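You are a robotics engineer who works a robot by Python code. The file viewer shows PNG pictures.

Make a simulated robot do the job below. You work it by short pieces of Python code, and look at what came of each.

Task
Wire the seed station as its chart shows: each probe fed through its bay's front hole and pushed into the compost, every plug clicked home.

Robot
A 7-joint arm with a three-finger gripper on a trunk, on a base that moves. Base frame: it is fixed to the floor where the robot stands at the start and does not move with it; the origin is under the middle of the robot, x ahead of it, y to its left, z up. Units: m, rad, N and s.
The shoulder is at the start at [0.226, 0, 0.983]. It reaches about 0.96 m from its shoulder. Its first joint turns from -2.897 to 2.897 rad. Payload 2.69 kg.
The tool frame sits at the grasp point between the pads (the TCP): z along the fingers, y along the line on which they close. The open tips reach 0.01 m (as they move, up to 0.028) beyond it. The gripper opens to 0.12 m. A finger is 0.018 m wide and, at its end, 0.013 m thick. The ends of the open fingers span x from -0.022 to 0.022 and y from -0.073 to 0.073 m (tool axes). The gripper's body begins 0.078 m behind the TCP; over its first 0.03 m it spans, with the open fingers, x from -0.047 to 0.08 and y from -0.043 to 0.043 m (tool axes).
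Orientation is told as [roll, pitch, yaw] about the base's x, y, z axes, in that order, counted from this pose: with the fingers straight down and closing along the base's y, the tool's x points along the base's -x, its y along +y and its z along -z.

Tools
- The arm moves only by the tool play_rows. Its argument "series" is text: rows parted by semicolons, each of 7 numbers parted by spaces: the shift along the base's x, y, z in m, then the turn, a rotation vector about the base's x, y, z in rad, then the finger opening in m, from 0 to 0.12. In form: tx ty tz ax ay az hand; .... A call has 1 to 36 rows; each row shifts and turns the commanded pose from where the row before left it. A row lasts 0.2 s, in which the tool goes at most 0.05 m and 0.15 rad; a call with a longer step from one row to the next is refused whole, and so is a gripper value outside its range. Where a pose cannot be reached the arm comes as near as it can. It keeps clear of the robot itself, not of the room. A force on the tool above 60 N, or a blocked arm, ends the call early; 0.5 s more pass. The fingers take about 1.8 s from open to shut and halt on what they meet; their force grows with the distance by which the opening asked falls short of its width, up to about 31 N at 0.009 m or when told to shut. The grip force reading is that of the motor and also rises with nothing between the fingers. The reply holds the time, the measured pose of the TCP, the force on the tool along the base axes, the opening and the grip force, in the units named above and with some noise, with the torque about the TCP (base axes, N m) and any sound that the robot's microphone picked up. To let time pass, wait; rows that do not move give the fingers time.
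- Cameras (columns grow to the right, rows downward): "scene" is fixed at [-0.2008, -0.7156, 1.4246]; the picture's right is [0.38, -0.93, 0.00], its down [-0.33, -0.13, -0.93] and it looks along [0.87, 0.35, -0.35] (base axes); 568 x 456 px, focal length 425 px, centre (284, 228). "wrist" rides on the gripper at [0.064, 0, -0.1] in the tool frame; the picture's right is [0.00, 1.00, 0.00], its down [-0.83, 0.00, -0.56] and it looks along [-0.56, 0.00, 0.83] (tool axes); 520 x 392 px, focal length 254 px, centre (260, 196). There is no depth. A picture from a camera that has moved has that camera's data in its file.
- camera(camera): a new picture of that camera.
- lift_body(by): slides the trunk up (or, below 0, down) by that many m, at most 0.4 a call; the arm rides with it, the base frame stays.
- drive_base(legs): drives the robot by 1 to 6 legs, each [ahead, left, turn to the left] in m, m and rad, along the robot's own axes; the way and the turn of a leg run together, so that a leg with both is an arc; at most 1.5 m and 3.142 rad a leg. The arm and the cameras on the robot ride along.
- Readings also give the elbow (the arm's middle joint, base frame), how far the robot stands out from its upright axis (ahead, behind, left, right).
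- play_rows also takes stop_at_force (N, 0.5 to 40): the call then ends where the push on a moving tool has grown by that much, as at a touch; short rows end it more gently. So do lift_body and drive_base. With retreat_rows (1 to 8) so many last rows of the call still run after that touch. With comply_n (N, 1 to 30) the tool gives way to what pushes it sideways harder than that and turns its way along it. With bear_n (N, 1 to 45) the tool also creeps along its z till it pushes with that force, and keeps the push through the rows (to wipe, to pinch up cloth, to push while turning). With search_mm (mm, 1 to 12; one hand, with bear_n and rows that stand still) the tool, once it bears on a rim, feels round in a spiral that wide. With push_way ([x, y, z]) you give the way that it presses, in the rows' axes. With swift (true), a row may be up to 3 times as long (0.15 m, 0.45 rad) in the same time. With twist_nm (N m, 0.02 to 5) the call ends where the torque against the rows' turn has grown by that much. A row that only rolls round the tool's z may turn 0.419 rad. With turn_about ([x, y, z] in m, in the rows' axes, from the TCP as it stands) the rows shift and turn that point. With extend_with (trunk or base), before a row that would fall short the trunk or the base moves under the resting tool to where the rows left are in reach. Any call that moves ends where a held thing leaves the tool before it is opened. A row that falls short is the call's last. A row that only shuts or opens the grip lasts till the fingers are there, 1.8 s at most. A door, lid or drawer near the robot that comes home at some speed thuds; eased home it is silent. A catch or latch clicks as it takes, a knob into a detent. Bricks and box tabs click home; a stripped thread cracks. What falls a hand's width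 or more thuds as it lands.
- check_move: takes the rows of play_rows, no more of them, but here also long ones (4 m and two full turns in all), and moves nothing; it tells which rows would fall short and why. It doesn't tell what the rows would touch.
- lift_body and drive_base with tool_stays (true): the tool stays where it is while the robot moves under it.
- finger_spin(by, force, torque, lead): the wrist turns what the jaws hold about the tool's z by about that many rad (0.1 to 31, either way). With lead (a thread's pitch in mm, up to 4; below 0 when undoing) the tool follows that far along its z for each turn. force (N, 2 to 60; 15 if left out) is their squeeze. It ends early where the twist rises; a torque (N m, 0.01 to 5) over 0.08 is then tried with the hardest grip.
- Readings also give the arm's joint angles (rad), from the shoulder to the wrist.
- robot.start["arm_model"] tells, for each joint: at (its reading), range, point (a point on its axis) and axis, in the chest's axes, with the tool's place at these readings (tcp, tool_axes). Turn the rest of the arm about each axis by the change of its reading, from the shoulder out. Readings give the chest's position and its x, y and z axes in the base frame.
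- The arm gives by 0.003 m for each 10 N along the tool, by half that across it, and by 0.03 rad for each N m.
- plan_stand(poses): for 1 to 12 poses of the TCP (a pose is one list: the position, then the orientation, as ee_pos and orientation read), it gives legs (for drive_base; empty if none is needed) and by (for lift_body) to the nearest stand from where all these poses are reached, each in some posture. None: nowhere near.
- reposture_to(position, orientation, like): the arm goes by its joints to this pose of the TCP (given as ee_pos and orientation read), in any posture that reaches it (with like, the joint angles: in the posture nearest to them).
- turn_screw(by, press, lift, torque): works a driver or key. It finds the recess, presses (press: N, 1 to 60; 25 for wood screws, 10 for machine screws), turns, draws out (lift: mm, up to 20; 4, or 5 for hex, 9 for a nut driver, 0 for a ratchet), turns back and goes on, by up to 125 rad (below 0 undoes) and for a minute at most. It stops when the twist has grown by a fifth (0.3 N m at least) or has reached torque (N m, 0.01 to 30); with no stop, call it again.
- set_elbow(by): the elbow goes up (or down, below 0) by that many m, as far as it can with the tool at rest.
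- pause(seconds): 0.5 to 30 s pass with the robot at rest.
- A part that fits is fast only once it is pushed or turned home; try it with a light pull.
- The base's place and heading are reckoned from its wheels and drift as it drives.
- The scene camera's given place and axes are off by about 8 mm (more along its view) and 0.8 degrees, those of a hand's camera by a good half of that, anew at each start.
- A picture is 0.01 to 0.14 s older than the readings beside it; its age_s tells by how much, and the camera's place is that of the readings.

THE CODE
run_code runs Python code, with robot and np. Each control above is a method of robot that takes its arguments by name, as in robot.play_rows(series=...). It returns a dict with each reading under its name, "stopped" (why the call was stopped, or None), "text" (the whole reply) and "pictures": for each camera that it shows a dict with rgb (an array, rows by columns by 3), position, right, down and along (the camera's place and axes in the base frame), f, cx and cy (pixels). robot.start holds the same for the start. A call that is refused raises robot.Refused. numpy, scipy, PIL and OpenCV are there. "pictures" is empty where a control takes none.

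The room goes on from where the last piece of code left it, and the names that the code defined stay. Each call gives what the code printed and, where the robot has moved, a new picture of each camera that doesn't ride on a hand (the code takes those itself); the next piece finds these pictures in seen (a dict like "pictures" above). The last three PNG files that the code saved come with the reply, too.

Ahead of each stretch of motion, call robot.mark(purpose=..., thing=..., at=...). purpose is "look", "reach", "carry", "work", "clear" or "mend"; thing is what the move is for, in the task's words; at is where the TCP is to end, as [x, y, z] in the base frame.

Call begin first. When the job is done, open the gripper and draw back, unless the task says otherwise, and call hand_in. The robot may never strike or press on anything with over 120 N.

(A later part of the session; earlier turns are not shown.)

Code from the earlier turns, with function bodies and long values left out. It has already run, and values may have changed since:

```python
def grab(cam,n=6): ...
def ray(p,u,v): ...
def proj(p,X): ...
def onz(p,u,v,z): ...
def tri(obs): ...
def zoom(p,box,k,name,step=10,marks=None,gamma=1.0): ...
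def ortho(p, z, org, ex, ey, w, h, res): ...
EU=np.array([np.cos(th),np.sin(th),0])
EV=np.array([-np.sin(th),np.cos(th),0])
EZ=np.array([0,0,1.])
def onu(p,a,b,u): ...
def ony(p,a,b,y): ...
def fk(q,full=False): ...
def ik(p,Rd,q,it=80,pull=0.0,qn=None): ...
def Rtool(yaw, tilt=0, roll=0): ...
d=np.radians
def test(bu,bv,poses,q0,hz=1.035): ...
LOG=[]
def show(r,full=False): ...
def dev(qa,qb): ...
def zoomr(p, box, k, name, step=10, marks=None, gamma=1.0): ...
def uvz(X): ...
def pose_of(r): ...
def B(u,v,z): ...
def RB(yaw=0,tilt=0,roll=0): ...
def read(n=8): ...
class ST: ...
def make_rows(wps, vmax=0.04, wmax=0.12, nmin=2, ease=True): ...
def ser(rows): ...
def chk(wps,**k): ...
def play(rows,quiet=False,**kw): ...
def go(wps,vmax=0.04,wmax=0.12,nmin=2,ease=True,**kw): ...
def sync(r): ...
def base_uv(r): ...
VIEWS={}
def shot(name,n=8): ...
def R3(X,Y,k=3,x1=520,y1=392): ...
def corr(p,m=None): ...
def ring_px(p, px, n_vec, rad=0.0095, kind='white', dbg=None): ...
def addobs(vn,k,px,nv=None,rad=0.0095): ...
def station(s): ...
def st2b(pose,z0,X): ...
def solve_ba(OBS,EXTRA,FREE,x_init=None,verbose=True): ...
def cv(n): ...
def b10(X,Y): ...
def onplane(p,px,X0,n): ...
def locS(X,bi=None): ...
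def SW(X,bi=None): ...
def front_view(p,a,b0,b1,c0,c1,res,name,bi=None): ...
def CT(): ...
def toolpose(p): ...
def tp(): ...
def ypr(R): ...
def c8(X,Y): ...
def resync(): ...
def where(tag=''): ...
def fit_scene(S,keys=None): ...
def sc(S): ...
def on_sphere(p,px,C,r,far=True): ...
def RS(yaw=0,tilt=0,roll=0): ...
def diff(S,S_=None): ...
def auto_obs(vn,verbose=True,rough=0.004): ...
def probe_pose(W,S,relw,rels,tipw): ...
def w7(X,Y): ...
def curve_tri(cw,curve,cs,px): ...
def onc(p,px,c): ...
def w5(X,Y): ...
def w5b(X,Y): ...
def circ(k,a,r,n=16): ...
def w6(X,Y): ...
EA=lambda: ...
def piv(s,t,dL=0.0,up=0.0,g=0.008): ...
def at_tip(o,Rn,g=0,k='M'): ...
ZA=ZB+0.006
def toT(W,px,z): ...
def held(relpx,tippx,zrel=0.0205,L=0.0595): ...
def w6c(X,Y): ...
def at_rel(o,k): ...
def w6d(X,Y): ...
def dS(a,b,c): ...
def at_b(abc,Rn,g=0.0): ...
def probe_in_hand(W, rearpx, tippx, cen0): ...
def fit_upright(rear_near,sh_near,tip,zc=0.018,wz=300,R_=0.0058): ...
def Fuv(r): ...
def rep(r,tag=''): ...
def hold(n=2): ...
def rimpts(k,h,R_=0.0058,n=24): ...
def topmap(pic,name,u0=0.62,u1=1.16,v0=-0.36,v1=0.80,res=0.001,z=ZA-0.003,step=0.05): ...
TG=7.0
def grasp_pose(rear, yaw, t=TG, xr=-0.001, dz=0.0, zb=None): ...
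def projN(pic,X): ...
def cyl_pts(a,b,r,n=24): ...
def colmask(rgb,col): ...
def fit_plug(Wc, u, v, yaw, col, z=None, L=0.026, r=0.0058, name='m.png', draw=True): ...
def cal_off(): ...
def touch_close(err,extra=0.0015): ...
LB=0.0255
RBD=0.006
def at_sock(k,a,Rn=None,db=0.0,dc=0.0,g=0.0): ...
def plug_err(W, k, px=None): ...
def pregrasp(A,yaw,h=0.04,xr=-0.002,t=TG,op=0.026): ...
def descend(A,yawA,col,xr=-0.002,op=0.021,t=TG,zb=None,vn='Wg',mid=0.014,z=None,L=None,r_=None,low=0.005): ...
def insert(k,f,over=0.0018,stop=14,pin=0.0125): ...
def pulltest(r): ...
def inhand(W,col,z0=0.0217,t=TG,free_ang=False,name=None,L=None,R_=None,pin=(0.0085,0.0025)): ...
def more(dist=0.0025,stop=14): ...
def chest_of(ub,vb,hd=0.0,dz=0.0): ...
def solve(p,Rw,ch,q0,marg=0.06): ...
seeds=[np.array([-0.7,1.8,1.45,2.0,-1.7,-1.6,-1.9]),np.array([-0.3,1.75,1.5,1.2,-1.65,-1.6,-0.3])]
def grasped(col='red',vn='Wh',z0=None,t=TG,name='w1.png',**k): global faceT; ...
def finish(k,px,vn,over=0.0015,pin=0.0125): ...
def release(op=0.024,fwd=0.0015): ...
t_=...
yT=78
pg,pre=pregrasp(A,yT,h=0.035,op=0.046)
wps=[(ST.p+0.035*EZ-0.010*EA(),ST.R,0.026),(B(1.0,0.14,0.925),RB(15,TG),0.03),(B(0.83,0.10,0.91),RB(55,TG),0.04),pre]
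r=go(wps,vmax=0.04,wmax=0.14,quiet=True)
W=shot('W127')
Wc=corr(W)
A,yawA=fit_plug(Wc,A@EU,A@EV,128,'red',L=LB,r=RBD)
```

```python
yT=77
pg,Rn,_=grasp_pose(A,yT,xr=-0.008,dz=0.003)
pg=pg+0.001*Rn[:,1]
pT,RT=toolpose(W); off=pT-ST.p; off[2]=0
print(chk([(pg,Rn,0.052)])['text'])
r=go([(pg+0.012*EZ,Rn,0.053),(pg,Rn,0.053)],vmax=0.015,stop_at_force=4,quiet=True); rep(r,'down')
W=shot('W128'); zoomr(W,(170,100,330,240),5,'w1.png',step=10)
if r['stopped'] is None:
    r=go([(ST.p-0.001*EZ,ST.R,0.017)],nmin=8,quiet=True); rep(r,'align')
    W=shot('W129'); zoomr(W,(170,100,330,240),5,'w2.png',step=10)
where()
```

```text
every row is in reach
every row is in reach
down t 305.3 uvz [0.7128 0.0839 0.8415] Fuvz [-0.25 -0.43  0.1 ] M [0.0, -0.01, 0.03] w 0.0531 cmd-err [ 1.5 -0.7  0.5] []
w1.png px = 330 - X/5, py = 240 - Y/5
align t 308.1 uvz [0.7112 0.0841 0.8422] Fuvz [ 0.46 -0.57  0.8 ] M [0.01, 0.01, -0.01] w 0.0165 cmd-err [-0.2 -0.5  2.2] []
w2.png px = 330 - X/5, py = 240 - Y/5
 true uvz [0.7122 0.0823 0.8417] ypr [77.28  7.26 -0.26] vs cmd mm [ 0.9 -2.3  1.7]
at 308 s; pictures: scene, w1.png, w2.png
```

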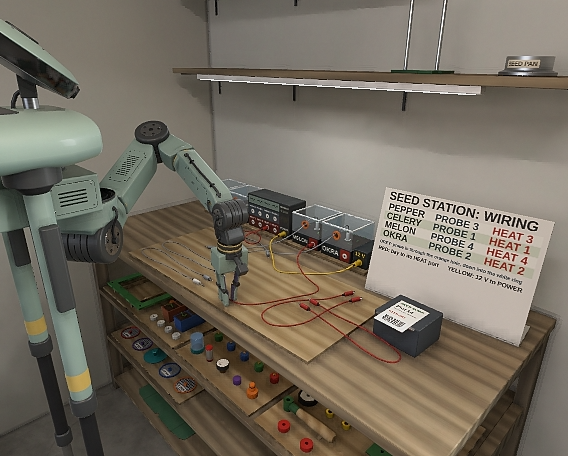

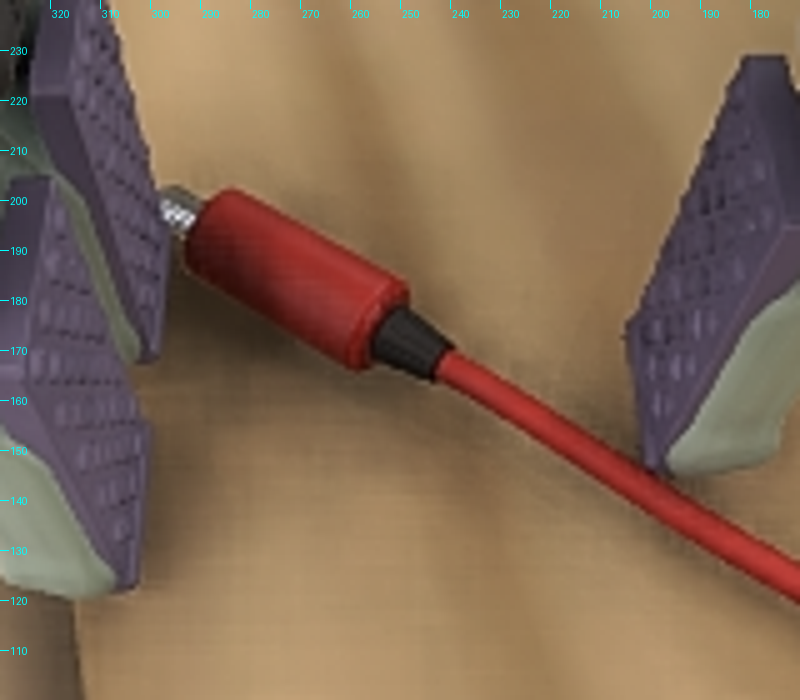

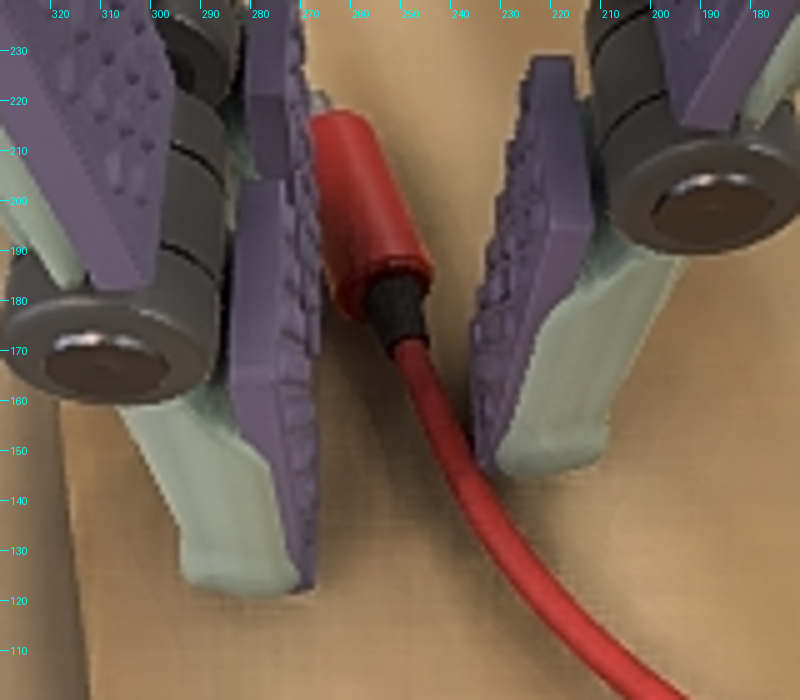

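```python
e=np.cos(d(yT))*EU+np.sin(d(yT))*EV
r=go([(ST.p+0.0125*e+0.002*Rn[:,1]-0.0015*EZ,RB(79,TG),0.0205)],vmax=0.004,stop_at_force=4,quiet=True); rep(r,'fwd')
W=shot('W130'); zoomr(W,(190,110,310,240),6,'w2.png',step=10)
Wc=corr(W); pT,RT=toolpose(W)
A0=pT+RT@np.array([-0.003,0,0.023])
A2,y2=fit_plug(Wc,A0@EU,A0@EV,92,'red',L=LB,r=RBD,draw=False); print(RT.T@(A2-pT),ypr(RT))
```

```text
fwd t 309.6 uvz [0.7142 0.09   0.8402] Fuvz [0.01 0.22 1.7 ] M [0.01, -0.01, -0.01] w 0.0207 cmd-err [0. 0. 0.] ['stopped in row 5: the force on the tool chang']
w2.png px = 310 - X/6, py = 240 - Y/6
rear u 0.7164 v 0.1048 yaw 95.4 fill 0.38
[-0.0127  0.0013  0.0242] [78.47  7.08 -0.08]
at 310 s; pictures: scene, w2.png
```

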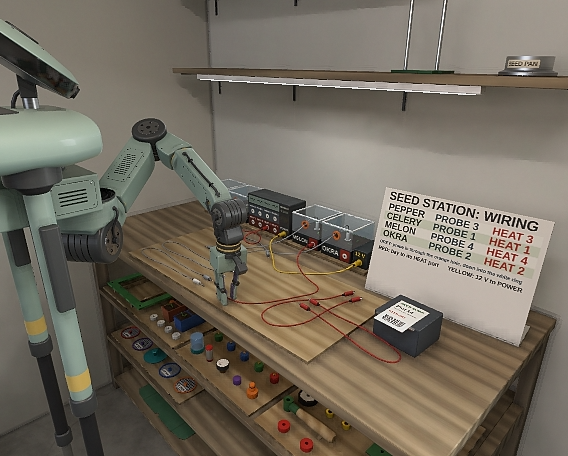

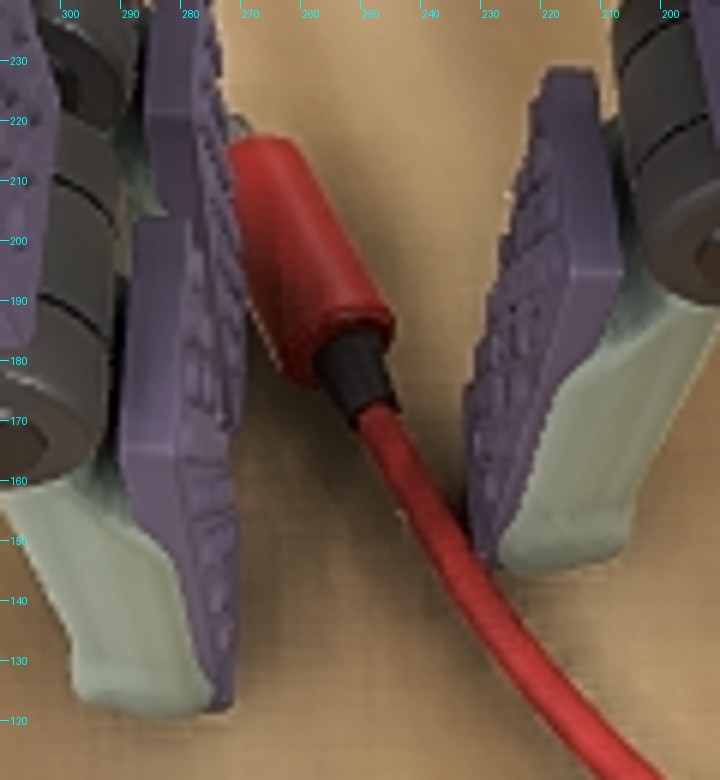

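```python
import inspect
shot('W131')
print(where())
```

```text
 true uvz [0.7145 0.0893 0.839 ] ypr [78.47  7.08 -0.08] vs cmd mm [ 0.3 -0.7 -1.2]
(array([ 0.6926, -0.197 ,  0.839 ]), array([[-0.5625, -0.8237,  0.0711],
       [-0.8175,  0.567 ,  0.1007],
       [-0.1233, -0.0014, -0.9924]]))
at 310 s; pictures: none, as the robot has not moved
```

```python
from PIL import Image
Wc=shot('W131')
print(type(Wc), Wc.keys() if hasattr(Wc,'keys') else None)
Image.fromarray(np.clip(Wc['rgb'],0,255).astype(np.uint8)).resize((1040,784),Image.BICUBIC).save('w.png')
S=grab('scene')
Image.fromarray(np.clip(S['rgb'],0,255).astype(np.uint8)).resize((1136,912),Image.BICUBIC).save('s.png')
```

```text
<class 'dict'> dict_keys(['position', 'right', 'down', 'along', 'f', 'cx', 'cy', 'age_s', 'rgb', 'base', 'r'])
at 310 s; pictures: w.png, s.png
```

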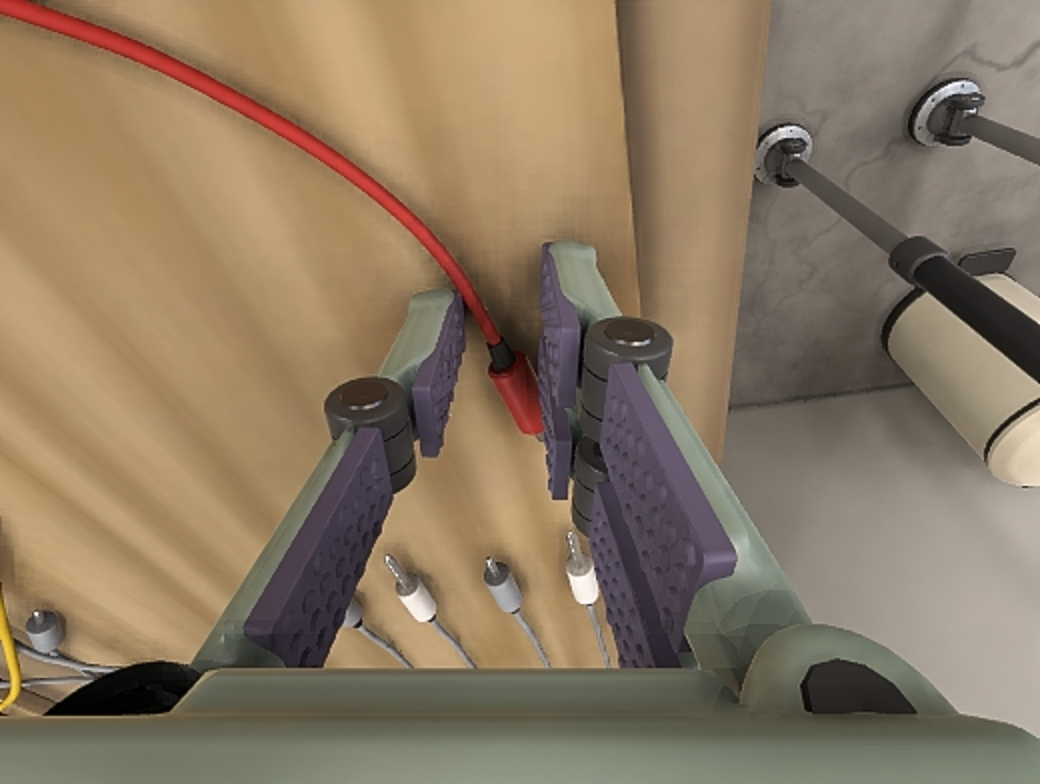

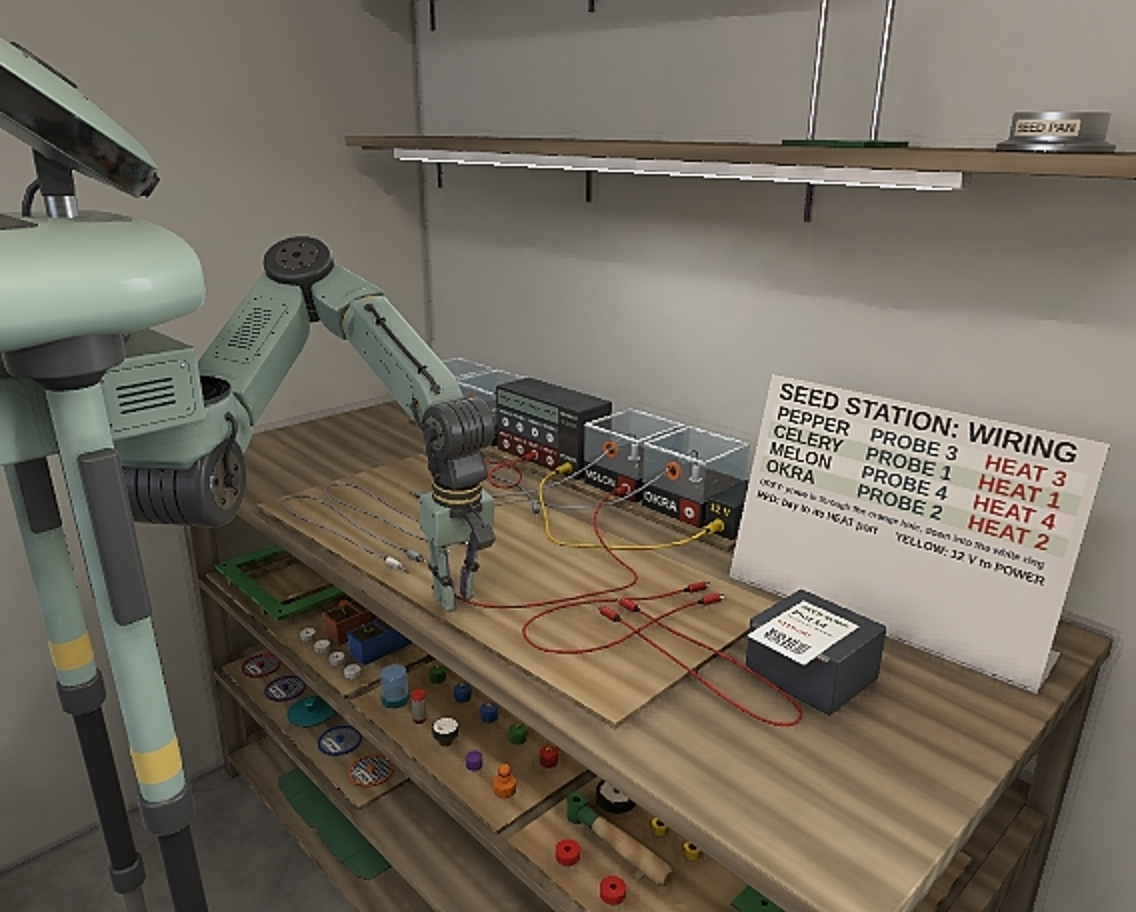

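```python
robot.mark(purpose='reach',thing='red plug of the MELON lead',at=[float(x) for x in B(0.716,0.103,0.839)])
e=np.cos(d(78.5))*EU+np.sin(d(78.5))*EV
r=go([(ST.p+0.006*EZ,ST.R,0.036)],nmin=3,quiet=True); rep(r,'open')
W=shot('W132'); Wc=corr(W)
A,y=fit_plug(Wc,0.7164,0.1048,95,'red',L=LB,r=RBD)
zoomr(W,(170,100,330,260),5,'w1.png')
pT,RT=toolpose(W); print('rear in tool',RT.T@(A-pT))
```

```text
open t 310.5 uvz [0.712  0.0894 0.8458] Fuvz [0.26 0.66 0.2 ] M [0.0, 0.02, 0.01] w 0.0355 cmd-err [-2.2 -0.6 -0.4] []
rear u 0.7150 v 0.1041 yaw 121.4 fill 0.51
w1.png px = 330 - X/5, py = 260 - Y/5
rear in tool [-0.0116  0.0017  0.0302]
at 311 s; pictures: scene, m.png, w1.png
```

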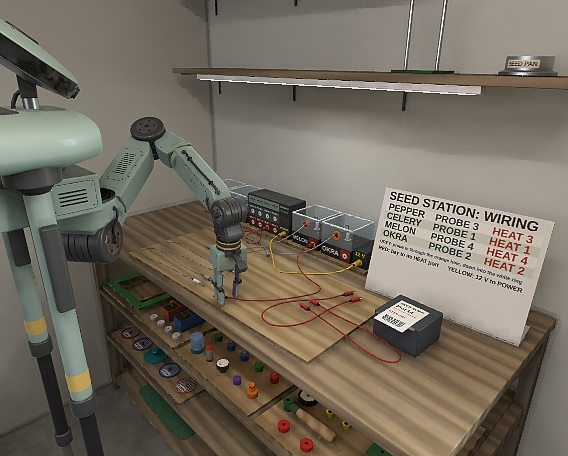

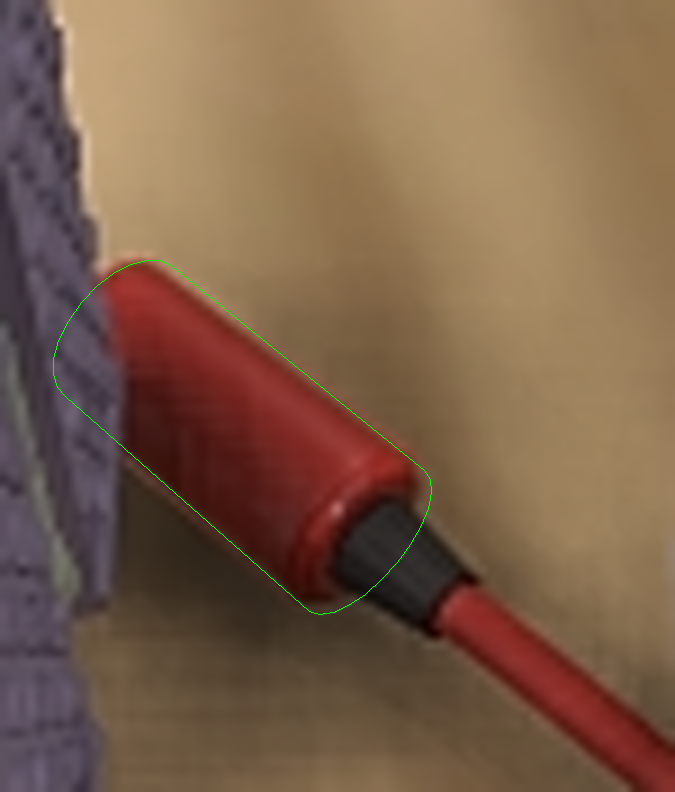

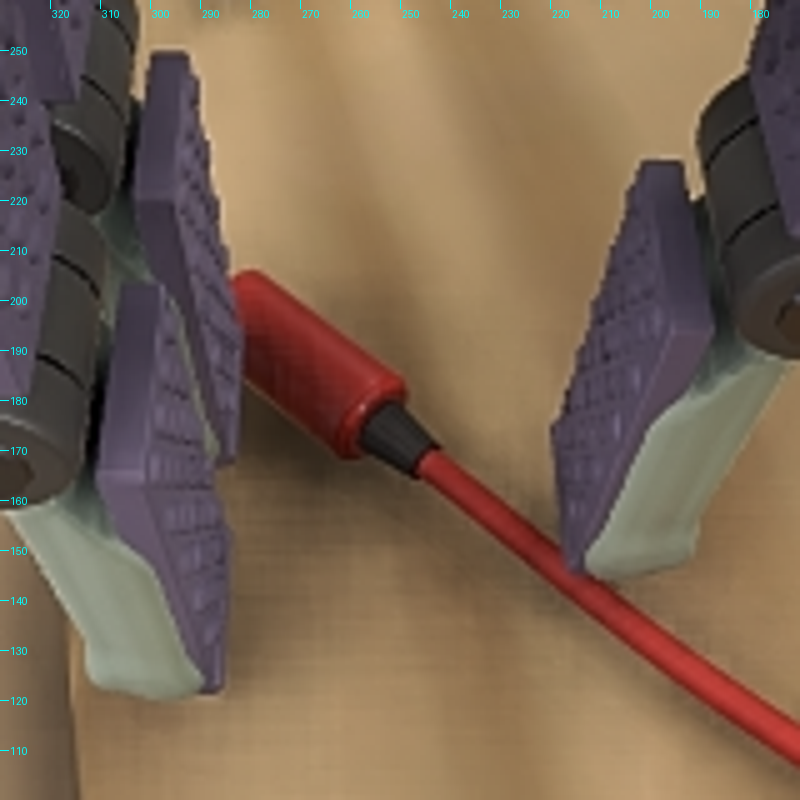

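```python
q_now=np.array(LOG[-1]['joint angles'])
def maxyaw(ub,vb,hd,P,ys=range(70,140,5),dz=0.0):
    ch=chest_of(ub,vb,hd,dz); q=q_now.copy(); best=None
    for yy in ys:
        pg,Rn,z0=grasp_pose(P,yy)
        q2,er=solve(pg,Rn,ch,q,marg=0.02)
        if er<1.0: best=(yy,q2.round(2)); q=q2
    return best
def reach(ub,vb,hd,pose,dz=0.0):
    ch=chest_of(ub,vb,hd,dz)
    return min(solve(pose[0],pose[1],ch,s,marg=0.05)[1] for s in seeds)
P=B(0.715,0.104,ZA)
for ub,vb,hd in [(0.201,0.225,0),(0.15,0.225,0),(0.2,0.15,0),(0.2,0.1,0),(0.15,0.15,0),(0.2,0.05,0),(0.2,0.225,-15),(0.2,0.225,15),(0.2,0.1,15),(0.15,0.1,0),(0.25,0.1,0)]:
    print((ub,vb,hd),maxyaw(ub,vb,hd,P),'h4 err %.1f'%reach(ub,vb,hd,at_sock('h4',0)),'h2 err %.1f'%reach(ub,vb,hd,at_sock('h2',0)))
for dz in (-0.05,-0.1,-0.15): print(dz,maxyaw(0.201,0.225,0,P,dz=dz))
```

```text
(0.201, 0.225, 0) (75, array([-0.72,  2.1 ,  1.64,  2.42, -1.86, -1.26, -2.93])) h4 err 0.0 h2 err 0.0
(0.15, 0.225, 0) (85, array([-0.69,  2.08,  1.71,  2.26, -1.88, -1.27, -2.95])) h4 err 0.0 h2 err 4.7
(0.2, 0.15, 0) (90, array([-0.99,  2.1 ,  1.62,  2.48, -1.86, -1.25, -2.98])) h4 err 0.0 h2 err 0.0
(0.2, 0.1, 0) (100, array([-1.18,  2.1 ,  1.61,  2.49, -1.86, -1.25, -2.98])) h4 err 0.0 h2 err 4.3
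(0.15, 0.15, 0) (95, array([-0.93,  2.1 ,  1.69,  2.32, -1.88, -1.26, -2.95])) h4 err 3.3 h2 err 20.5
(0.2, 0.05, 0) (110, array([-1.34,  2.1 ,  1.62,  2.48, -1.86, -1.25, -2.98])) h4 err 0.0 h2 err 19.7
(0.2, 0.225, -15) (85, array([-1.19,  2.1 ,  1.63,  2.45, -1.86, -1.25, -2.93])) h4 err 0.0 h2 err 0.0
(0.2, 0.225, 15) (70, array([-0.26,  2.06,  1.68,  2.31, -1.86, -1.29, -2.93])) h4 err 0.0 h2 err 0.0
(0.2, 0.1, 15) (90, array([-0.69,  2.1 ,  1.63,  2.45, -1.87, -1.25, -2.98])) h4 err 0.0 h2 err 0.0
(0.15, 0.1, 0) (105, array([-1.08,  2.1 ,  1.69,  2.33, -1.88, -1.26, -2.98])) h4 err 12.9 h2 err 33.4
(0.25, 0.1, 0) None h4 err 0.0 h2 err 0.0
-0.05 (80, array([-0.79,  2.1 ,  1.47,  2.38, -1.99, -1.38, -2.96]))
-0.1 (80, array([-0.83,  2.1 ,  1.32,  2.33, -2.09, -1.49, -2.92]))
-0.15 (85, array([-0.84,  2.1 ,  1.2 ,  2.25, -2.19, -1.62, -2.98]))
at 311 s; pictures: none, as the robot has not moved
```

```python
def gp(u,v,y): 
    pg,Rn,_=grasp_pose(B(u,v,ZA),y); return (pg,Rn)
def reachq(ub,vb,hd,pose,q7=None):
    ch=chest_of(ub,vb,hd); out=[]
    for s in seeds:
        for s7 in (-2.8,-1,1,2.8):
            s2=s.copy(); s2[6]=s7
            q,er=solve(pose[0],pose[1],ch,s2,marg=0.04); out.append((round(er,1),round(q[6],2)))
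    good=sorted(set(o[1] for o in out if o[0]<1))
    return (min(o[0] for o in out), [good[0],good[-1]] if good else None)
poses={'h4':at_sock('h4',0),'p4':at_sock('p4',0),'h2':at_sock('h2',0),'p2':at_sock('p2',0),'sO':at_sock('sO',0),'g4':gp(1.0,0.25,-125),'R2a':gp(0.872,-0.10,85),'R2b':gp(0.836,-0.10,88),'R3a':gp(0.968,-0.118,-10),'g3':gp(0.905,0.38,120)}
for ub,vb,hd in [(0.21,0.08,0),(0.22,0.06,0),(0.2,0.12,-10)]:
    print((ub,vb,hd),maxyaw(ub,vb,hd,P))
    for k,ps in poses.items(): print('   ',k,reachq(ub,vb,hd,ps))
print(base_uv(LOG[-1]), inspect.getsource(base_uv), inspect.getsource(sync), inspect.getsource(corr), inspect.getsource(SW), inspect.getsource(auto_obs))
```

```text
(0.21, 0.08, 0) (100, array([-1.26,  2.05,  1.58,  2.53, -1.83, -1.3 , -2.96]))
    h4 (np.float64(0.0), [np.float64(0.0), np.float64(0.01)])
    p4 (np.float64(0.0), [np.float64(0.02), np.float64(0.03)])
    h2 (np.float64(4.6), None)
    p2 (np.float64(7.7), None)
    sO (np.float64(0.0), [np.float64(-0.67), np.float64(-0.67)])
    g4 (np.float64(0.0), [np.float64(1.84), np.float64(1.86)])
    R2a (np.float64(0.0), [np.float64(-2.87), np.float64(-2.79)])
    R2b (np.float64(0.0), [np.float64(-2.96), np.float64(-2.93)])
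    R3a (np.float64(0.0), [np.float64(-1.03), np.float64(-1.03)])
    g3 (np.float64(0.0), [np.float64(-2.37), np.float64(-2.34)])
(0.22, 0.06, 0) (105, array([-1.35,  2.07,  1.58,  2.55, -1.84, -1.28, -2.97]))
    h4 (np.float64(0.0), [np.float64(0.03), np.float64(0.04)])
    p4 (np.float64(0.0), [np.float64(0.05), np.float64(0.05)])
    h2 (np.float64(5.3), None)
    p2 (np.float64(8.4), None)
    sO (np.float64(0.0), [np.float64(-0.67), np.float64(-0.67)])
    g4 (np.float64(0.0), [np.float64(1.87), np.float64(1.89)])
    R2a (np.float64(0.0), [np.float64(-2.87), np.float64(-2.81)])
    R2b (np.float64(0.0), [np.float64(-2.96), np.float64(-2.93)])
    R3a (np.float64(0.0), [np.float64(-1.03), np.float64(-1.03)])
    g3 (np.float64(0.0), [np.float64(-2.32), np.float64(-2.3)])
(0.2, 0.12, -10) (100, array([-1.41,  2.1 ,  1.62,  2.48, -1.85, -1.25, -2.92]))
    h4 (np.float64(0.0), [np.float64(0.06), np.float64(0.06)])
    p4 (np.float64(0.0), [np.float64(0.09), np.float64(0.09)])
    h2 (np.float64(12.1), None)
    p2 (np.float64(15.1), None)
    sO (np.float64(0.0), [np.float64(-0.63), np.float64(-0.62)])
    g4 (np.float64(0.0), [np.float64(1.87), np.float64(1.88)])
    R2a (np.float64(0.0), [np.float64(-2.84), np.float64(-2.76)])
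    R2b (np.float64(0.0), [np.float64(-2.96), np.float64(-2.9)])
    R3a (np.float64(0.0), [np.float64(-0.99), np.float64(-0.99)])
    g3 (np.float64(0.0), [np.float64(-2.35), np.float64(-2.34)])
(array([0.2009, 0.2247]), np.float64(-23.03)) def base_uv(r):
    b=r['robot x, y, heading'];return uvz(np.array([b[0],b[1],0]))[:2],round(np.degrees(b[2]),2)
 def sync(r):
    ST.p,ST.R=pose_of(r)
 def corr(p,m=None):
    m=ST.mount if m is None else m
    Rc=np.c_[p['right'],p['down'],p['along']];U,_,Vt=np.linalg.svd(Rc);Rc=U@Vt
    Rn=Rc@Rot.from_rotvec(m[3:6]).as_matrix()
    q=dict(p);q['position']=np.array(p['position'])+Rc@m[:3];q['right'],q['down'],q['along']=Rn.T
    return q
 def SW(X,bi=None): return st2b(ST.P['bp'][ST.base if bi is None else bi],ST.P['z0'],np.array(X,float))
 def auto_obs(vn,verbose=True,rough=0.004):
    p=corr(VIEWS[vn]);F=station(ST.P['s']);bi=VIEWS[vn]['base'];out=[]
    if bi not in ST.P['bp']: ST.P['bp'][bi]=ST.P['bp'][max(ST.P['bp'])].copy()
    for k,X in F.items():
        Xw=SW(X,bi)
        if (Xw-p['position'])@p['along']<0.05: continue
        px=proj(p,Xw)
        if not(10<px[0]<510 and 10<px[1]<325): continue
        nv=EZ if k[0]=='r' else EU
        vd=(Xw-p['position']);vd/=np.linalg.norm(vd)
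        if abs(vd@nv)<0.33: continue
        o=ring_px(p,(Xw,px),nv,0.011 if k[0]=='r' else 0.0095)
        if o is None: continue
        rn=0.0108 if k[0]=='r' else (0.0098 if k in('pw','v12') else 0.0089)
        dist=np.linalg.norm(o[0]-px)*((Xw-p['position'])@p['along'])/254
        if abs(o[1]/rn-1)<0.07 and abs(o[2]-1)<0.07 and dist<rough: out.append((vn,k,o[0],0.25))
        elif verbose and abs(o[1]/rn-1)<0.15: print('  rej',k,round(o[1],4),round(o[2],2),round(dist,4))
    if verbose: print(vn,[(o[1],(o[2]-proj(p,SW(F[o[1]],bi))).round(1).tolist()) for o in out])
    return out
at 311 s; pictures: none, as the robot has not moved
```

```python
robot.mark(purpose='reach',thing='red plug of the MELON lead',at=[float(x) for x in grasp_pose(P,102)[0]])
r=go([(ST.p+0.014*EZ,ST.R,0.036)],nmin=2,quiet=True); rep(r,'up')
r=robot.drive_base(legs=[[0.008,-0.15,0.0]],tool_stays=True); LOG.append(r); sync(r); print(r['text']); print(base_uv(r))
import copy
ST.P['bp'][4]=ST.P['bp'][3].copy(); ST.base=4
W=shot('W133'); Wc=corr(W)
A,y=fit_plug(Wc,0.715,0.104,121,'red',L=LB,r=RBD)
zoomr(W,(150,60,370,280),4,'w1.png')
```

```text
up t 311.5 uvz [0.7135 0.0897 0.8591] Fuvz [ 0.45 -0.03 -0.2 ] M [0.01, 0.01, -0.01] w 0.0355 cmd-err [-0.7 -0.3 -1.1] []
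time_s: 315.1
ee_pos: [0.6907, -0.1937, 0.86]
orientation: [0.0, -0.124, 0.963]
contact_force: [-0.4, -0.5, -0.3]
moment: [0.01, -0.01, -0.01]
grip_width: 0.0355
grip_force: 0.0
joint angles: [-1.276, 1.99, 1.473, 2.557, -1.826, -1.384, -2.63]
elbow: [0.6697, 0.1338, 1.1863]
trunk travel left (down, up): [-0.614, 0.0]
robot x, y, heading: [0.2259, -0.0088, -0.4]
stands out: [0.545, 0.306, 0.375, 0.306]
chest position: [0.3393, -0.0603, 1.0361]
chest axes: [[0.9218, -0.3878, 0.0004], [0.3878, 0.9218, 0.0003], [-0.0004, -0.0001, 1.0]]
(array([0.2114, 0.0802]), np.float64(-22.92))
rear u 0.7156 v 0.1053 yaw 122.5 fill 0.67
w1.png px = 370 - X/4, py = 280 - Y/4
at 315 s; pictures: scene, m.png, w1.png
```

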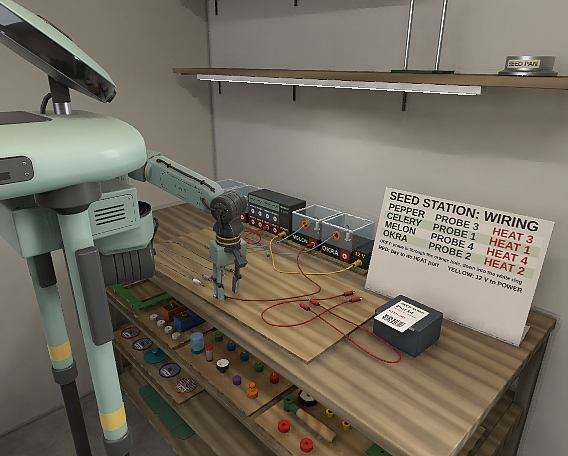

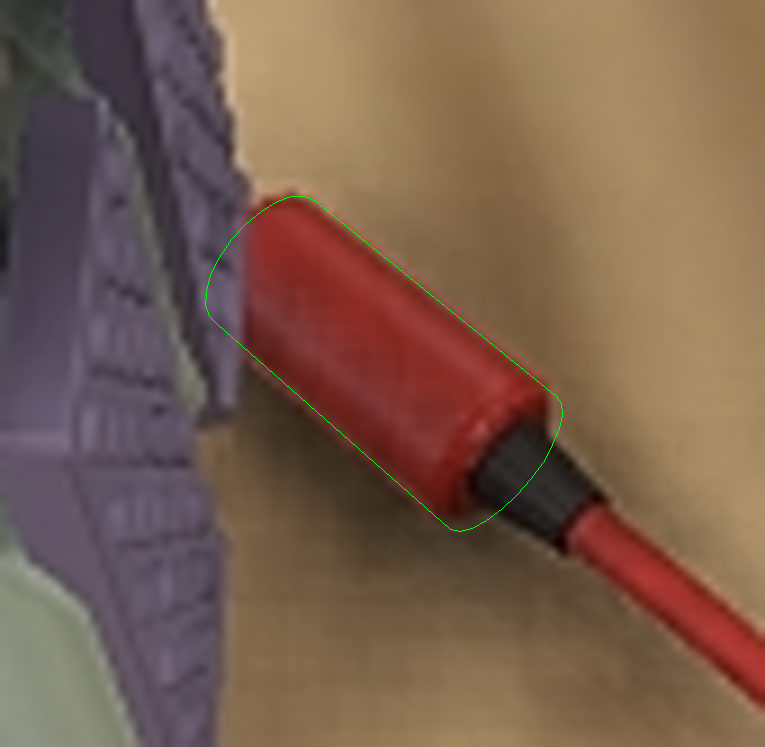

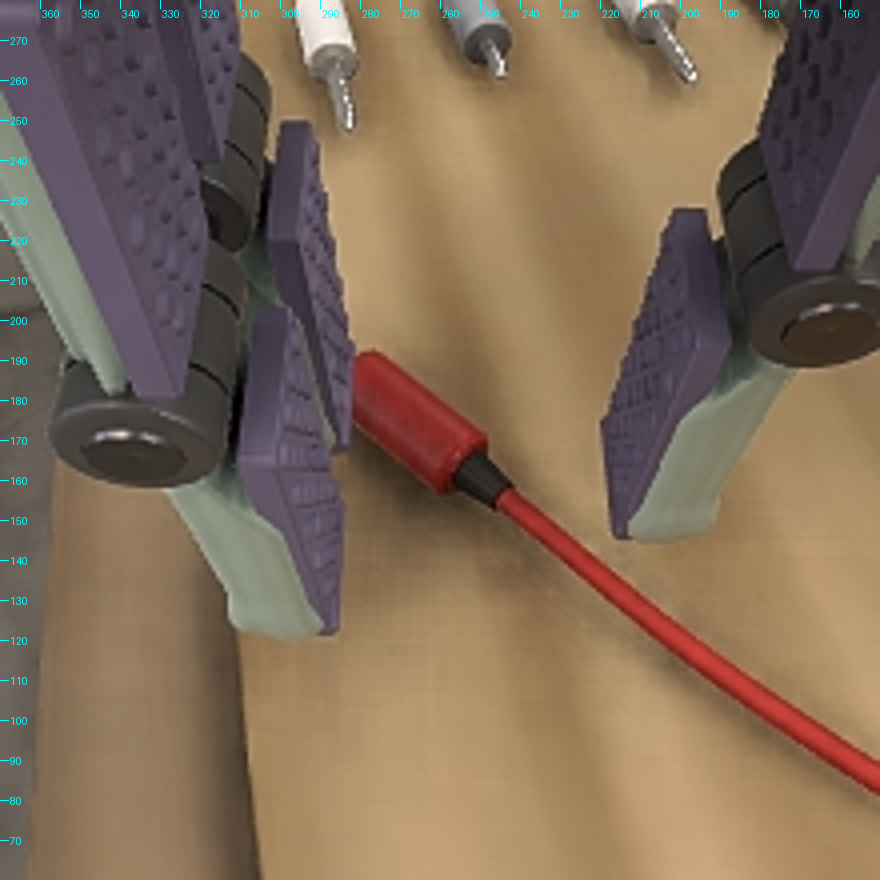

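```python
for yy in (99,101,103,106):
    pg,Rn,z0=grasp_pose(A,yy,xr=-0.0005); pg=pg+0.003*Rn[:,1]
    print(yy,chk([(pg+0.012*EZ,Rn,0.03),(pg+0.004*EZ,Rn,0.028)])['text'][:250])
```

```text
every row is in reach
99 every row is in reach
every row is in reach
101 every row is in reach
every row is in reach
103 every row is in reach
would fall short: row 7 (row 7: the arm would meet the robot's body; short by 0.007 m and 0.017 rad; another posture of the arm reaches the last pose; with extend_with the robot looks for a place from which the rows are in reach)
106 would fall short: row 7 (row 7: the arm would meet the robot's body; short by 0.007 m and 0.017 rad; another posture of the arm reaches the last pose; with extend_with the robot looks for a place from which the rows are in reach)
at 315 s; pictures: scene
```

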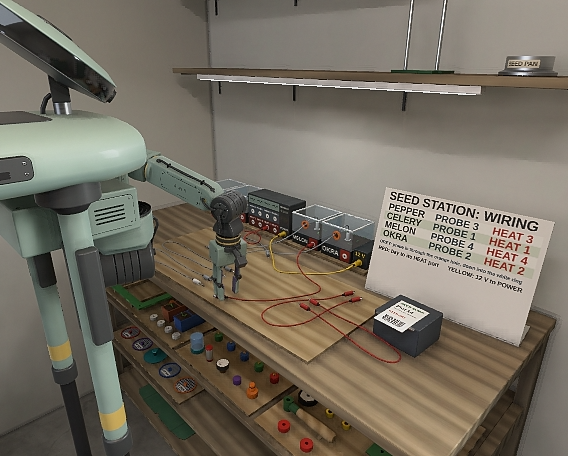

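```python
pg,Rn,z0=grasp_pose(A,102,xr=-0.0005); pg=pg+0.003*Rn[:,1]
r=go([(pg+0.016*EZ,Rn,0.032),(pg+0.0055*EZ,Rn,0.029)],vmax=0.02,quiet=True); rep(r,'near'); print(r['joint angles'])
W=shot('W134'); Wc=corr(W)
A,y=fit_plug(Wc,A@EU,A@EV,122,'red',L=LB,r=RBD)
zoomr(W,(170,100,330,260),5,'w1.png')
pT,RT=toolpose(W); print('rear in tool',RT.T@(A-pT),ypr(RT))
```

```text
near t 317.2 uvz [0.7135 0.1009 0.8438] Fuvz [0.41 0.06 0.1 ] M [-0.02, 0.0, 0.02] w 0.0291 cmd-err [ 0.2 -0.7  0.3] []
[-1.272, 1.927, 1.529, 2.525, -1.798, -1.426, -3.009]
rear u 0.7152 v 0.1042 yaw 123.1 fill 0.66
w1.png px = 330 - X/5, py = 260 - Y/5
rear in tool [-0.0008 -0.0016  0.0249] [102.37   6.88  -0.04]
at 317 s; pictures: scene, m.png, w1.png
```

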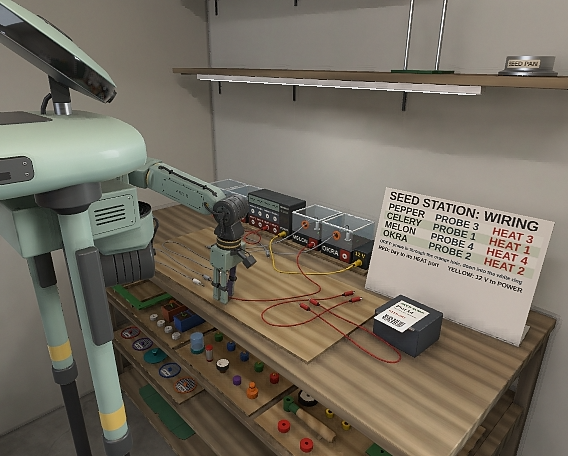

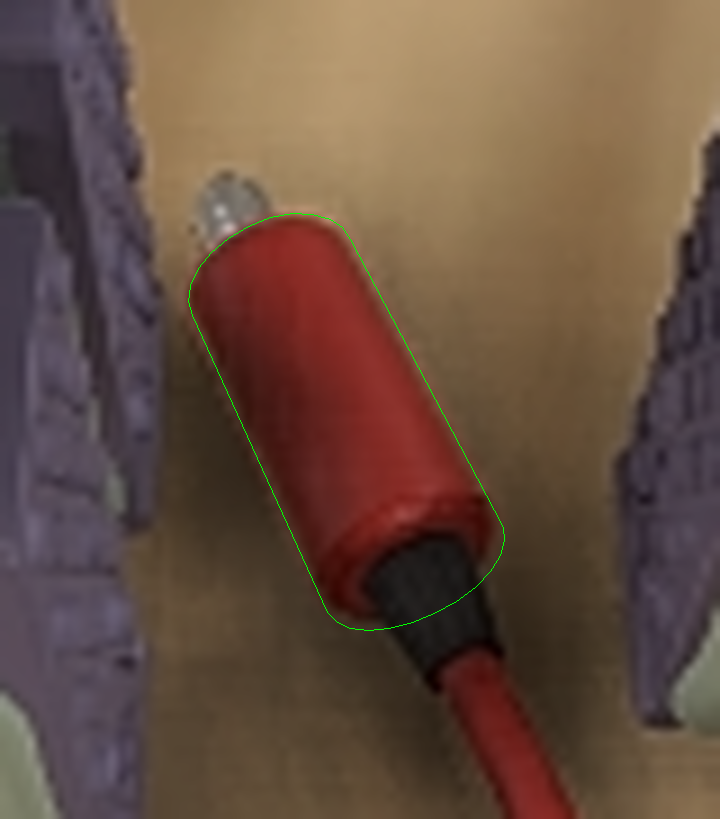

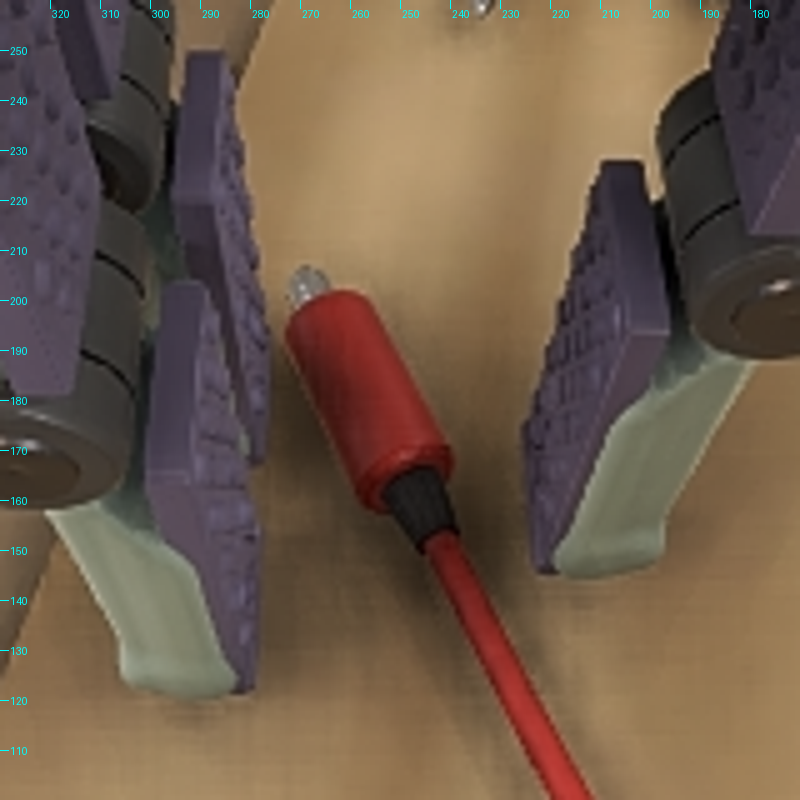

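```python
err=np.array([0,0,pg[2]-pT[2]])
r=touch_close(err)
W=grasped('red','W135')
```

```text
touch t 318.4 uvz [0.7131 0.1007 0.8399] Fuvz [ 0.2  -0.46  0.8 ] M [0.0, 0.0, 0.0] w 0.0289 cmd-err [0. 0. 0.] ['stopped in row 2: the force on the tool chang']
close t 319.4 uvz [0.7146 0.1005 0.8414] Fuvz [-0.22 -0.05  0.58] M [0.04, 0.01, 0.01] w 0.0102 cmd-err [ 1.5 -0.2  1.5] []
in hand: xr -2.5 y -0.2 ang 7.0
faceT [-0.0276  0.0001  0.0253] z0 by pose 0.025973613504395244
at 319 s; pictures: scene, w1.png
```

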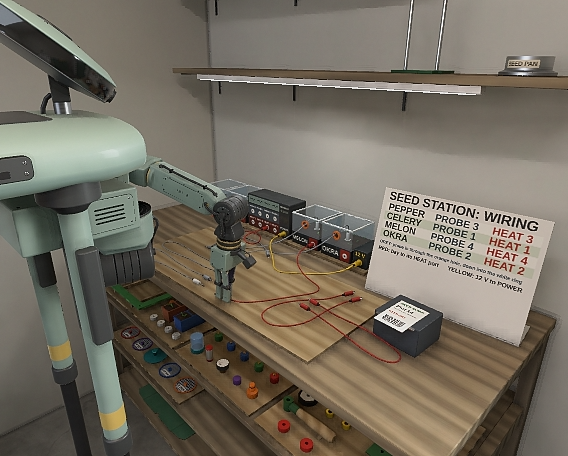

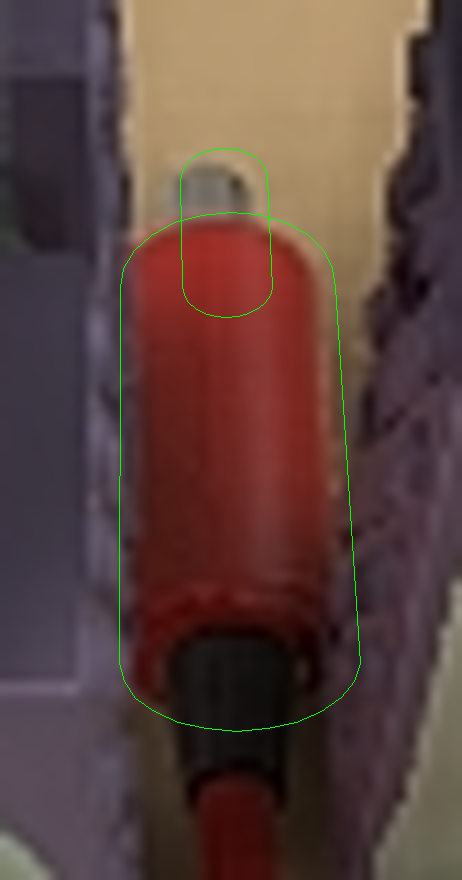

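```python
ks=list(VIEWS)[-32:]
for k in ks:
    r_=VIEWS[k].get('r'); print(k, r_['grip_width'], np.round(uvz(np.array(r_['ee_pos'])),4), r_['contact_force'])
sel=[k for k in ks if VIEWS[k]['r']['grip_width']<0.012 and VIEWS[k]['r']['ee_pos'][2]<0.845]
print(sel)
ims=[Image.fromarray(np.clip(VIEWS[k]['rgb'],0,255).astype(np.uint8)).crop((232,150,272,225)).resize((320,600),Image.BICUBIC).rotate(180) for k in sel[-4:]]
I=Image.new('RGB',(320*len(ims),600))
for i,m in enumerate(ims): I.paste(m,(320*i,0))
I.save('w2.png')
```

```text
W104 0.009 [0.992  0.349  0.8376] [-0.2, -0.4, 1.0]
W105 0.003 [0.9717 0.3136 0.8501] [-0.2, -0.4, 0.1]
W106 0.0263 [0.9022 0.3285 0.8414] [0.0, 0.1, -0.1]
W107 0.0263 [0.9081 0.3505 0.8447] [-0.7, 0.0, -0.9]
W108 0.0152 [0.9119 0.3444 0.84  ] [-0.1, 0.8, -0.9]
W109 0.0152 [1.0834 0.2939 0.8534] [-0.3, 0.1, -0.5]
W110 0.0152 [1.1026 0.2966 0.8556] [-10.1, 5.7, 0.8]
W111 0.0286 [0.9653 0.1997 0.9347] [0.7, -0.2, 0.5]
W112 0.0147 [0.9862 0.2737 0.8637] [1.2, 1.1, -0.6]
W113 0.0094 [0.9877 0.2767 0.8364] [0.2, 0.3, 0.4]
W114 0.0018 [0.9487 0.3763 0.9461] [-0.9, 0.0, 0.3]
W115 0.0014 [0.9219 0.3789 0.9572] [0.2, -0.1, 0.1]
W116 0.0014 [0.896  0.4031 0.977 ] [0.0, -0.1, 0.6]
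W117 0.0244 [0.9223 0.2977 0.899 ] [0.3, 0.0, -0.4]
W118 0.0254 [0.7525 0.0789 0.8891] [0.0, 0.3, 0.0]
W119 0.0254 [0.7535 0.0784 0.8898] [0.6, -0.2, 0.4]
W120 0.0201 [0.74   0.0637 0.8416] [-0.2, 0.2, 0.6]
W121 0.0119 [0.7409 0.0647 0.839 ] [0.0, 0.3, 0.4]
W122 0.0119 [1.0867 0.153  0.879 ] [-0.2, -0.1, -0.1]
W123 0.0119 [1.0877 0.1558 0.8567] [1.0, 0.2, -0.6]
W124 0.0116 [1.1036 0.155  0.8568] [-6.6, 5.9, 1.8]
W125 0.0116 [1.1032 0.1551 0.8563] [5.6, -0.8, 1.3]
W126 0.0116 [1.1066 0.1542 0.857 ] [-8.4, 7.7, 2.1]
W127 0.0454 [0.7132 0.0835 0.8719] [0.8, -0.4, -0.3]
W128 0.0531 [0.7128 0.0839 0.8415] [-0.4, -0.3, 0.1]
W129 0.0165 [0.7112 0.0841 0.8422] [0.2, -0.7, 0.8]
W130 0.0207 [0.7142 0.09   0.8402] [0.1, 0.2, 1.7]
W131 0.0207 [0.7142 0.09   0.8402] [0.1, 0.2, 1.7]
W132 0.0355 [0.712  0.0894 0.8458] [0.5, 0.5, 0.2]
W133 0.0355 [0.7115 0.0916 0.86  ] [-0.4, -0.5, -0.3]
W134 0.0291 [0.7135 0.1009 0.8438] [0.4, -0.1, 0.1]
W135 0.0102 [0.7146 0.1005 0.8414] [-0.8, -0.1, 3.4]
['W104', 'W113', 'W121', 'W135']
at 319 s; pictures: w2.png
```

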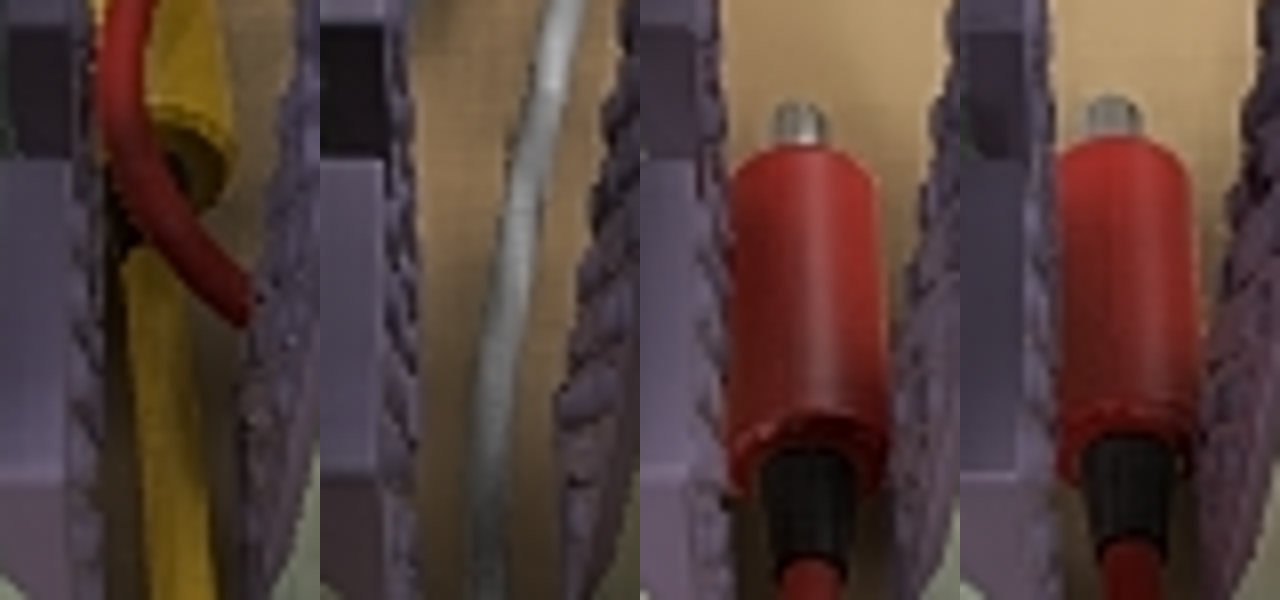

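```python
robot.mark(purpose='mend',thing='red plug of the MELON lead, deeper grip',at=[float(x) for x in ST.p-0.002*EZ])
r=play([[0,0,0,0,0,0,0.0155]],quiet=True); rep(r,'ease')
r=go([(ST.p-0.004*EZ,ST.R,0.0155)],vmax=0.002,stop_at_force=3.0,quiet=True); rep(r,'touch')
r=play([[0,0,0,0,0,0,0.0]],quiet=True); rep(r,'close')
W=grasped('red','W136')
```

```text
ease t 320.5 uvz [0.7143 0.1008 0.8403] Fuvz [-0.08 -0.06  0.62] M [0.02, 0.04, 0.01] w 0.0152 cmd-err [1.2 0.1 0.4] []
touch t 321.6 uvz [0.7143 0.1006 0.8393] Fuvz [0.  0.  0.4] M [0.01, 0.0, 0.02] w 0.0152 cmd-err [0. 0. 0.] ['stopped in row 3: the force on the tool chang']
close t 322.4 uvz [0.7143 0.1006 0.8392] Fuvz [ 0.22 -0.39  0.37] M [0.0, -0.01, 0.0] w 0.0116 cmd-err [ 0.   0.  -0.1] []
in hand: xr -5.6 y -0.1 ang 7.0
faceT [-0.0306  0.0001  0.0257] z0 by pose 0.02315809219120202
at 322 s; pictures: scene, w1.png
```

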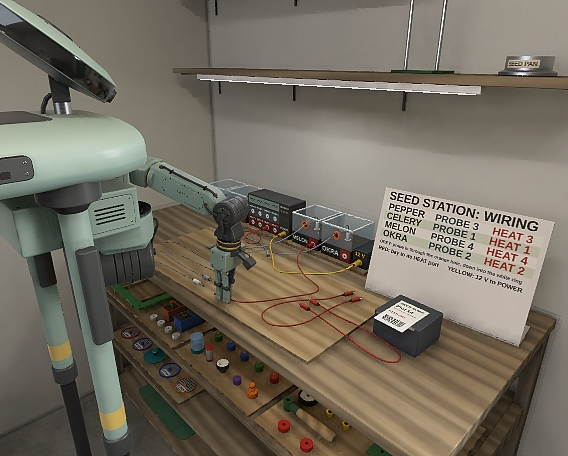

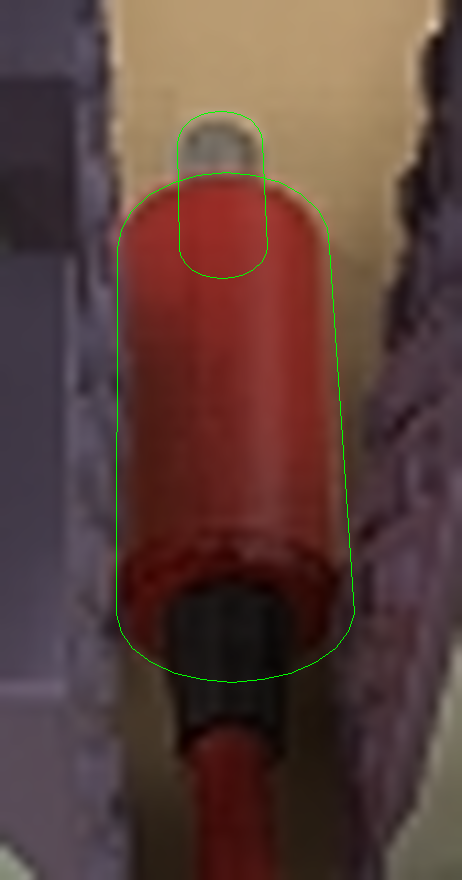

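```python
S=sc(grab('scene',10))
topmap(S,'t.png',u0=0.66,u1=1.18,v0=-0.4,v1=0.7,res=0.0009)
for k in ('W117','W122','W114'):
    print(k, np.round(uvz(np.array(VIEWS[k]['r']['ee_pos'])),3))
topmap(corr(VIEWS['W117']),'t2.png',u0=0.8,u1=1.18,v0=0.0,v1=0.6,res=0.0006)
```

```text
t.png u = 1.180 - Y*0.0009, v = 0.700 - X*0.0009
W117 [0.922 0.298 0.899]
W122 [1.087 0.153 0.879]
W114 [0.949 0.376 0.946]
t2.png u = 1.180 - Y*0.0006, v = 0.600 - X*0.0006
at 322 s; pictures: t.png, t2.png
```

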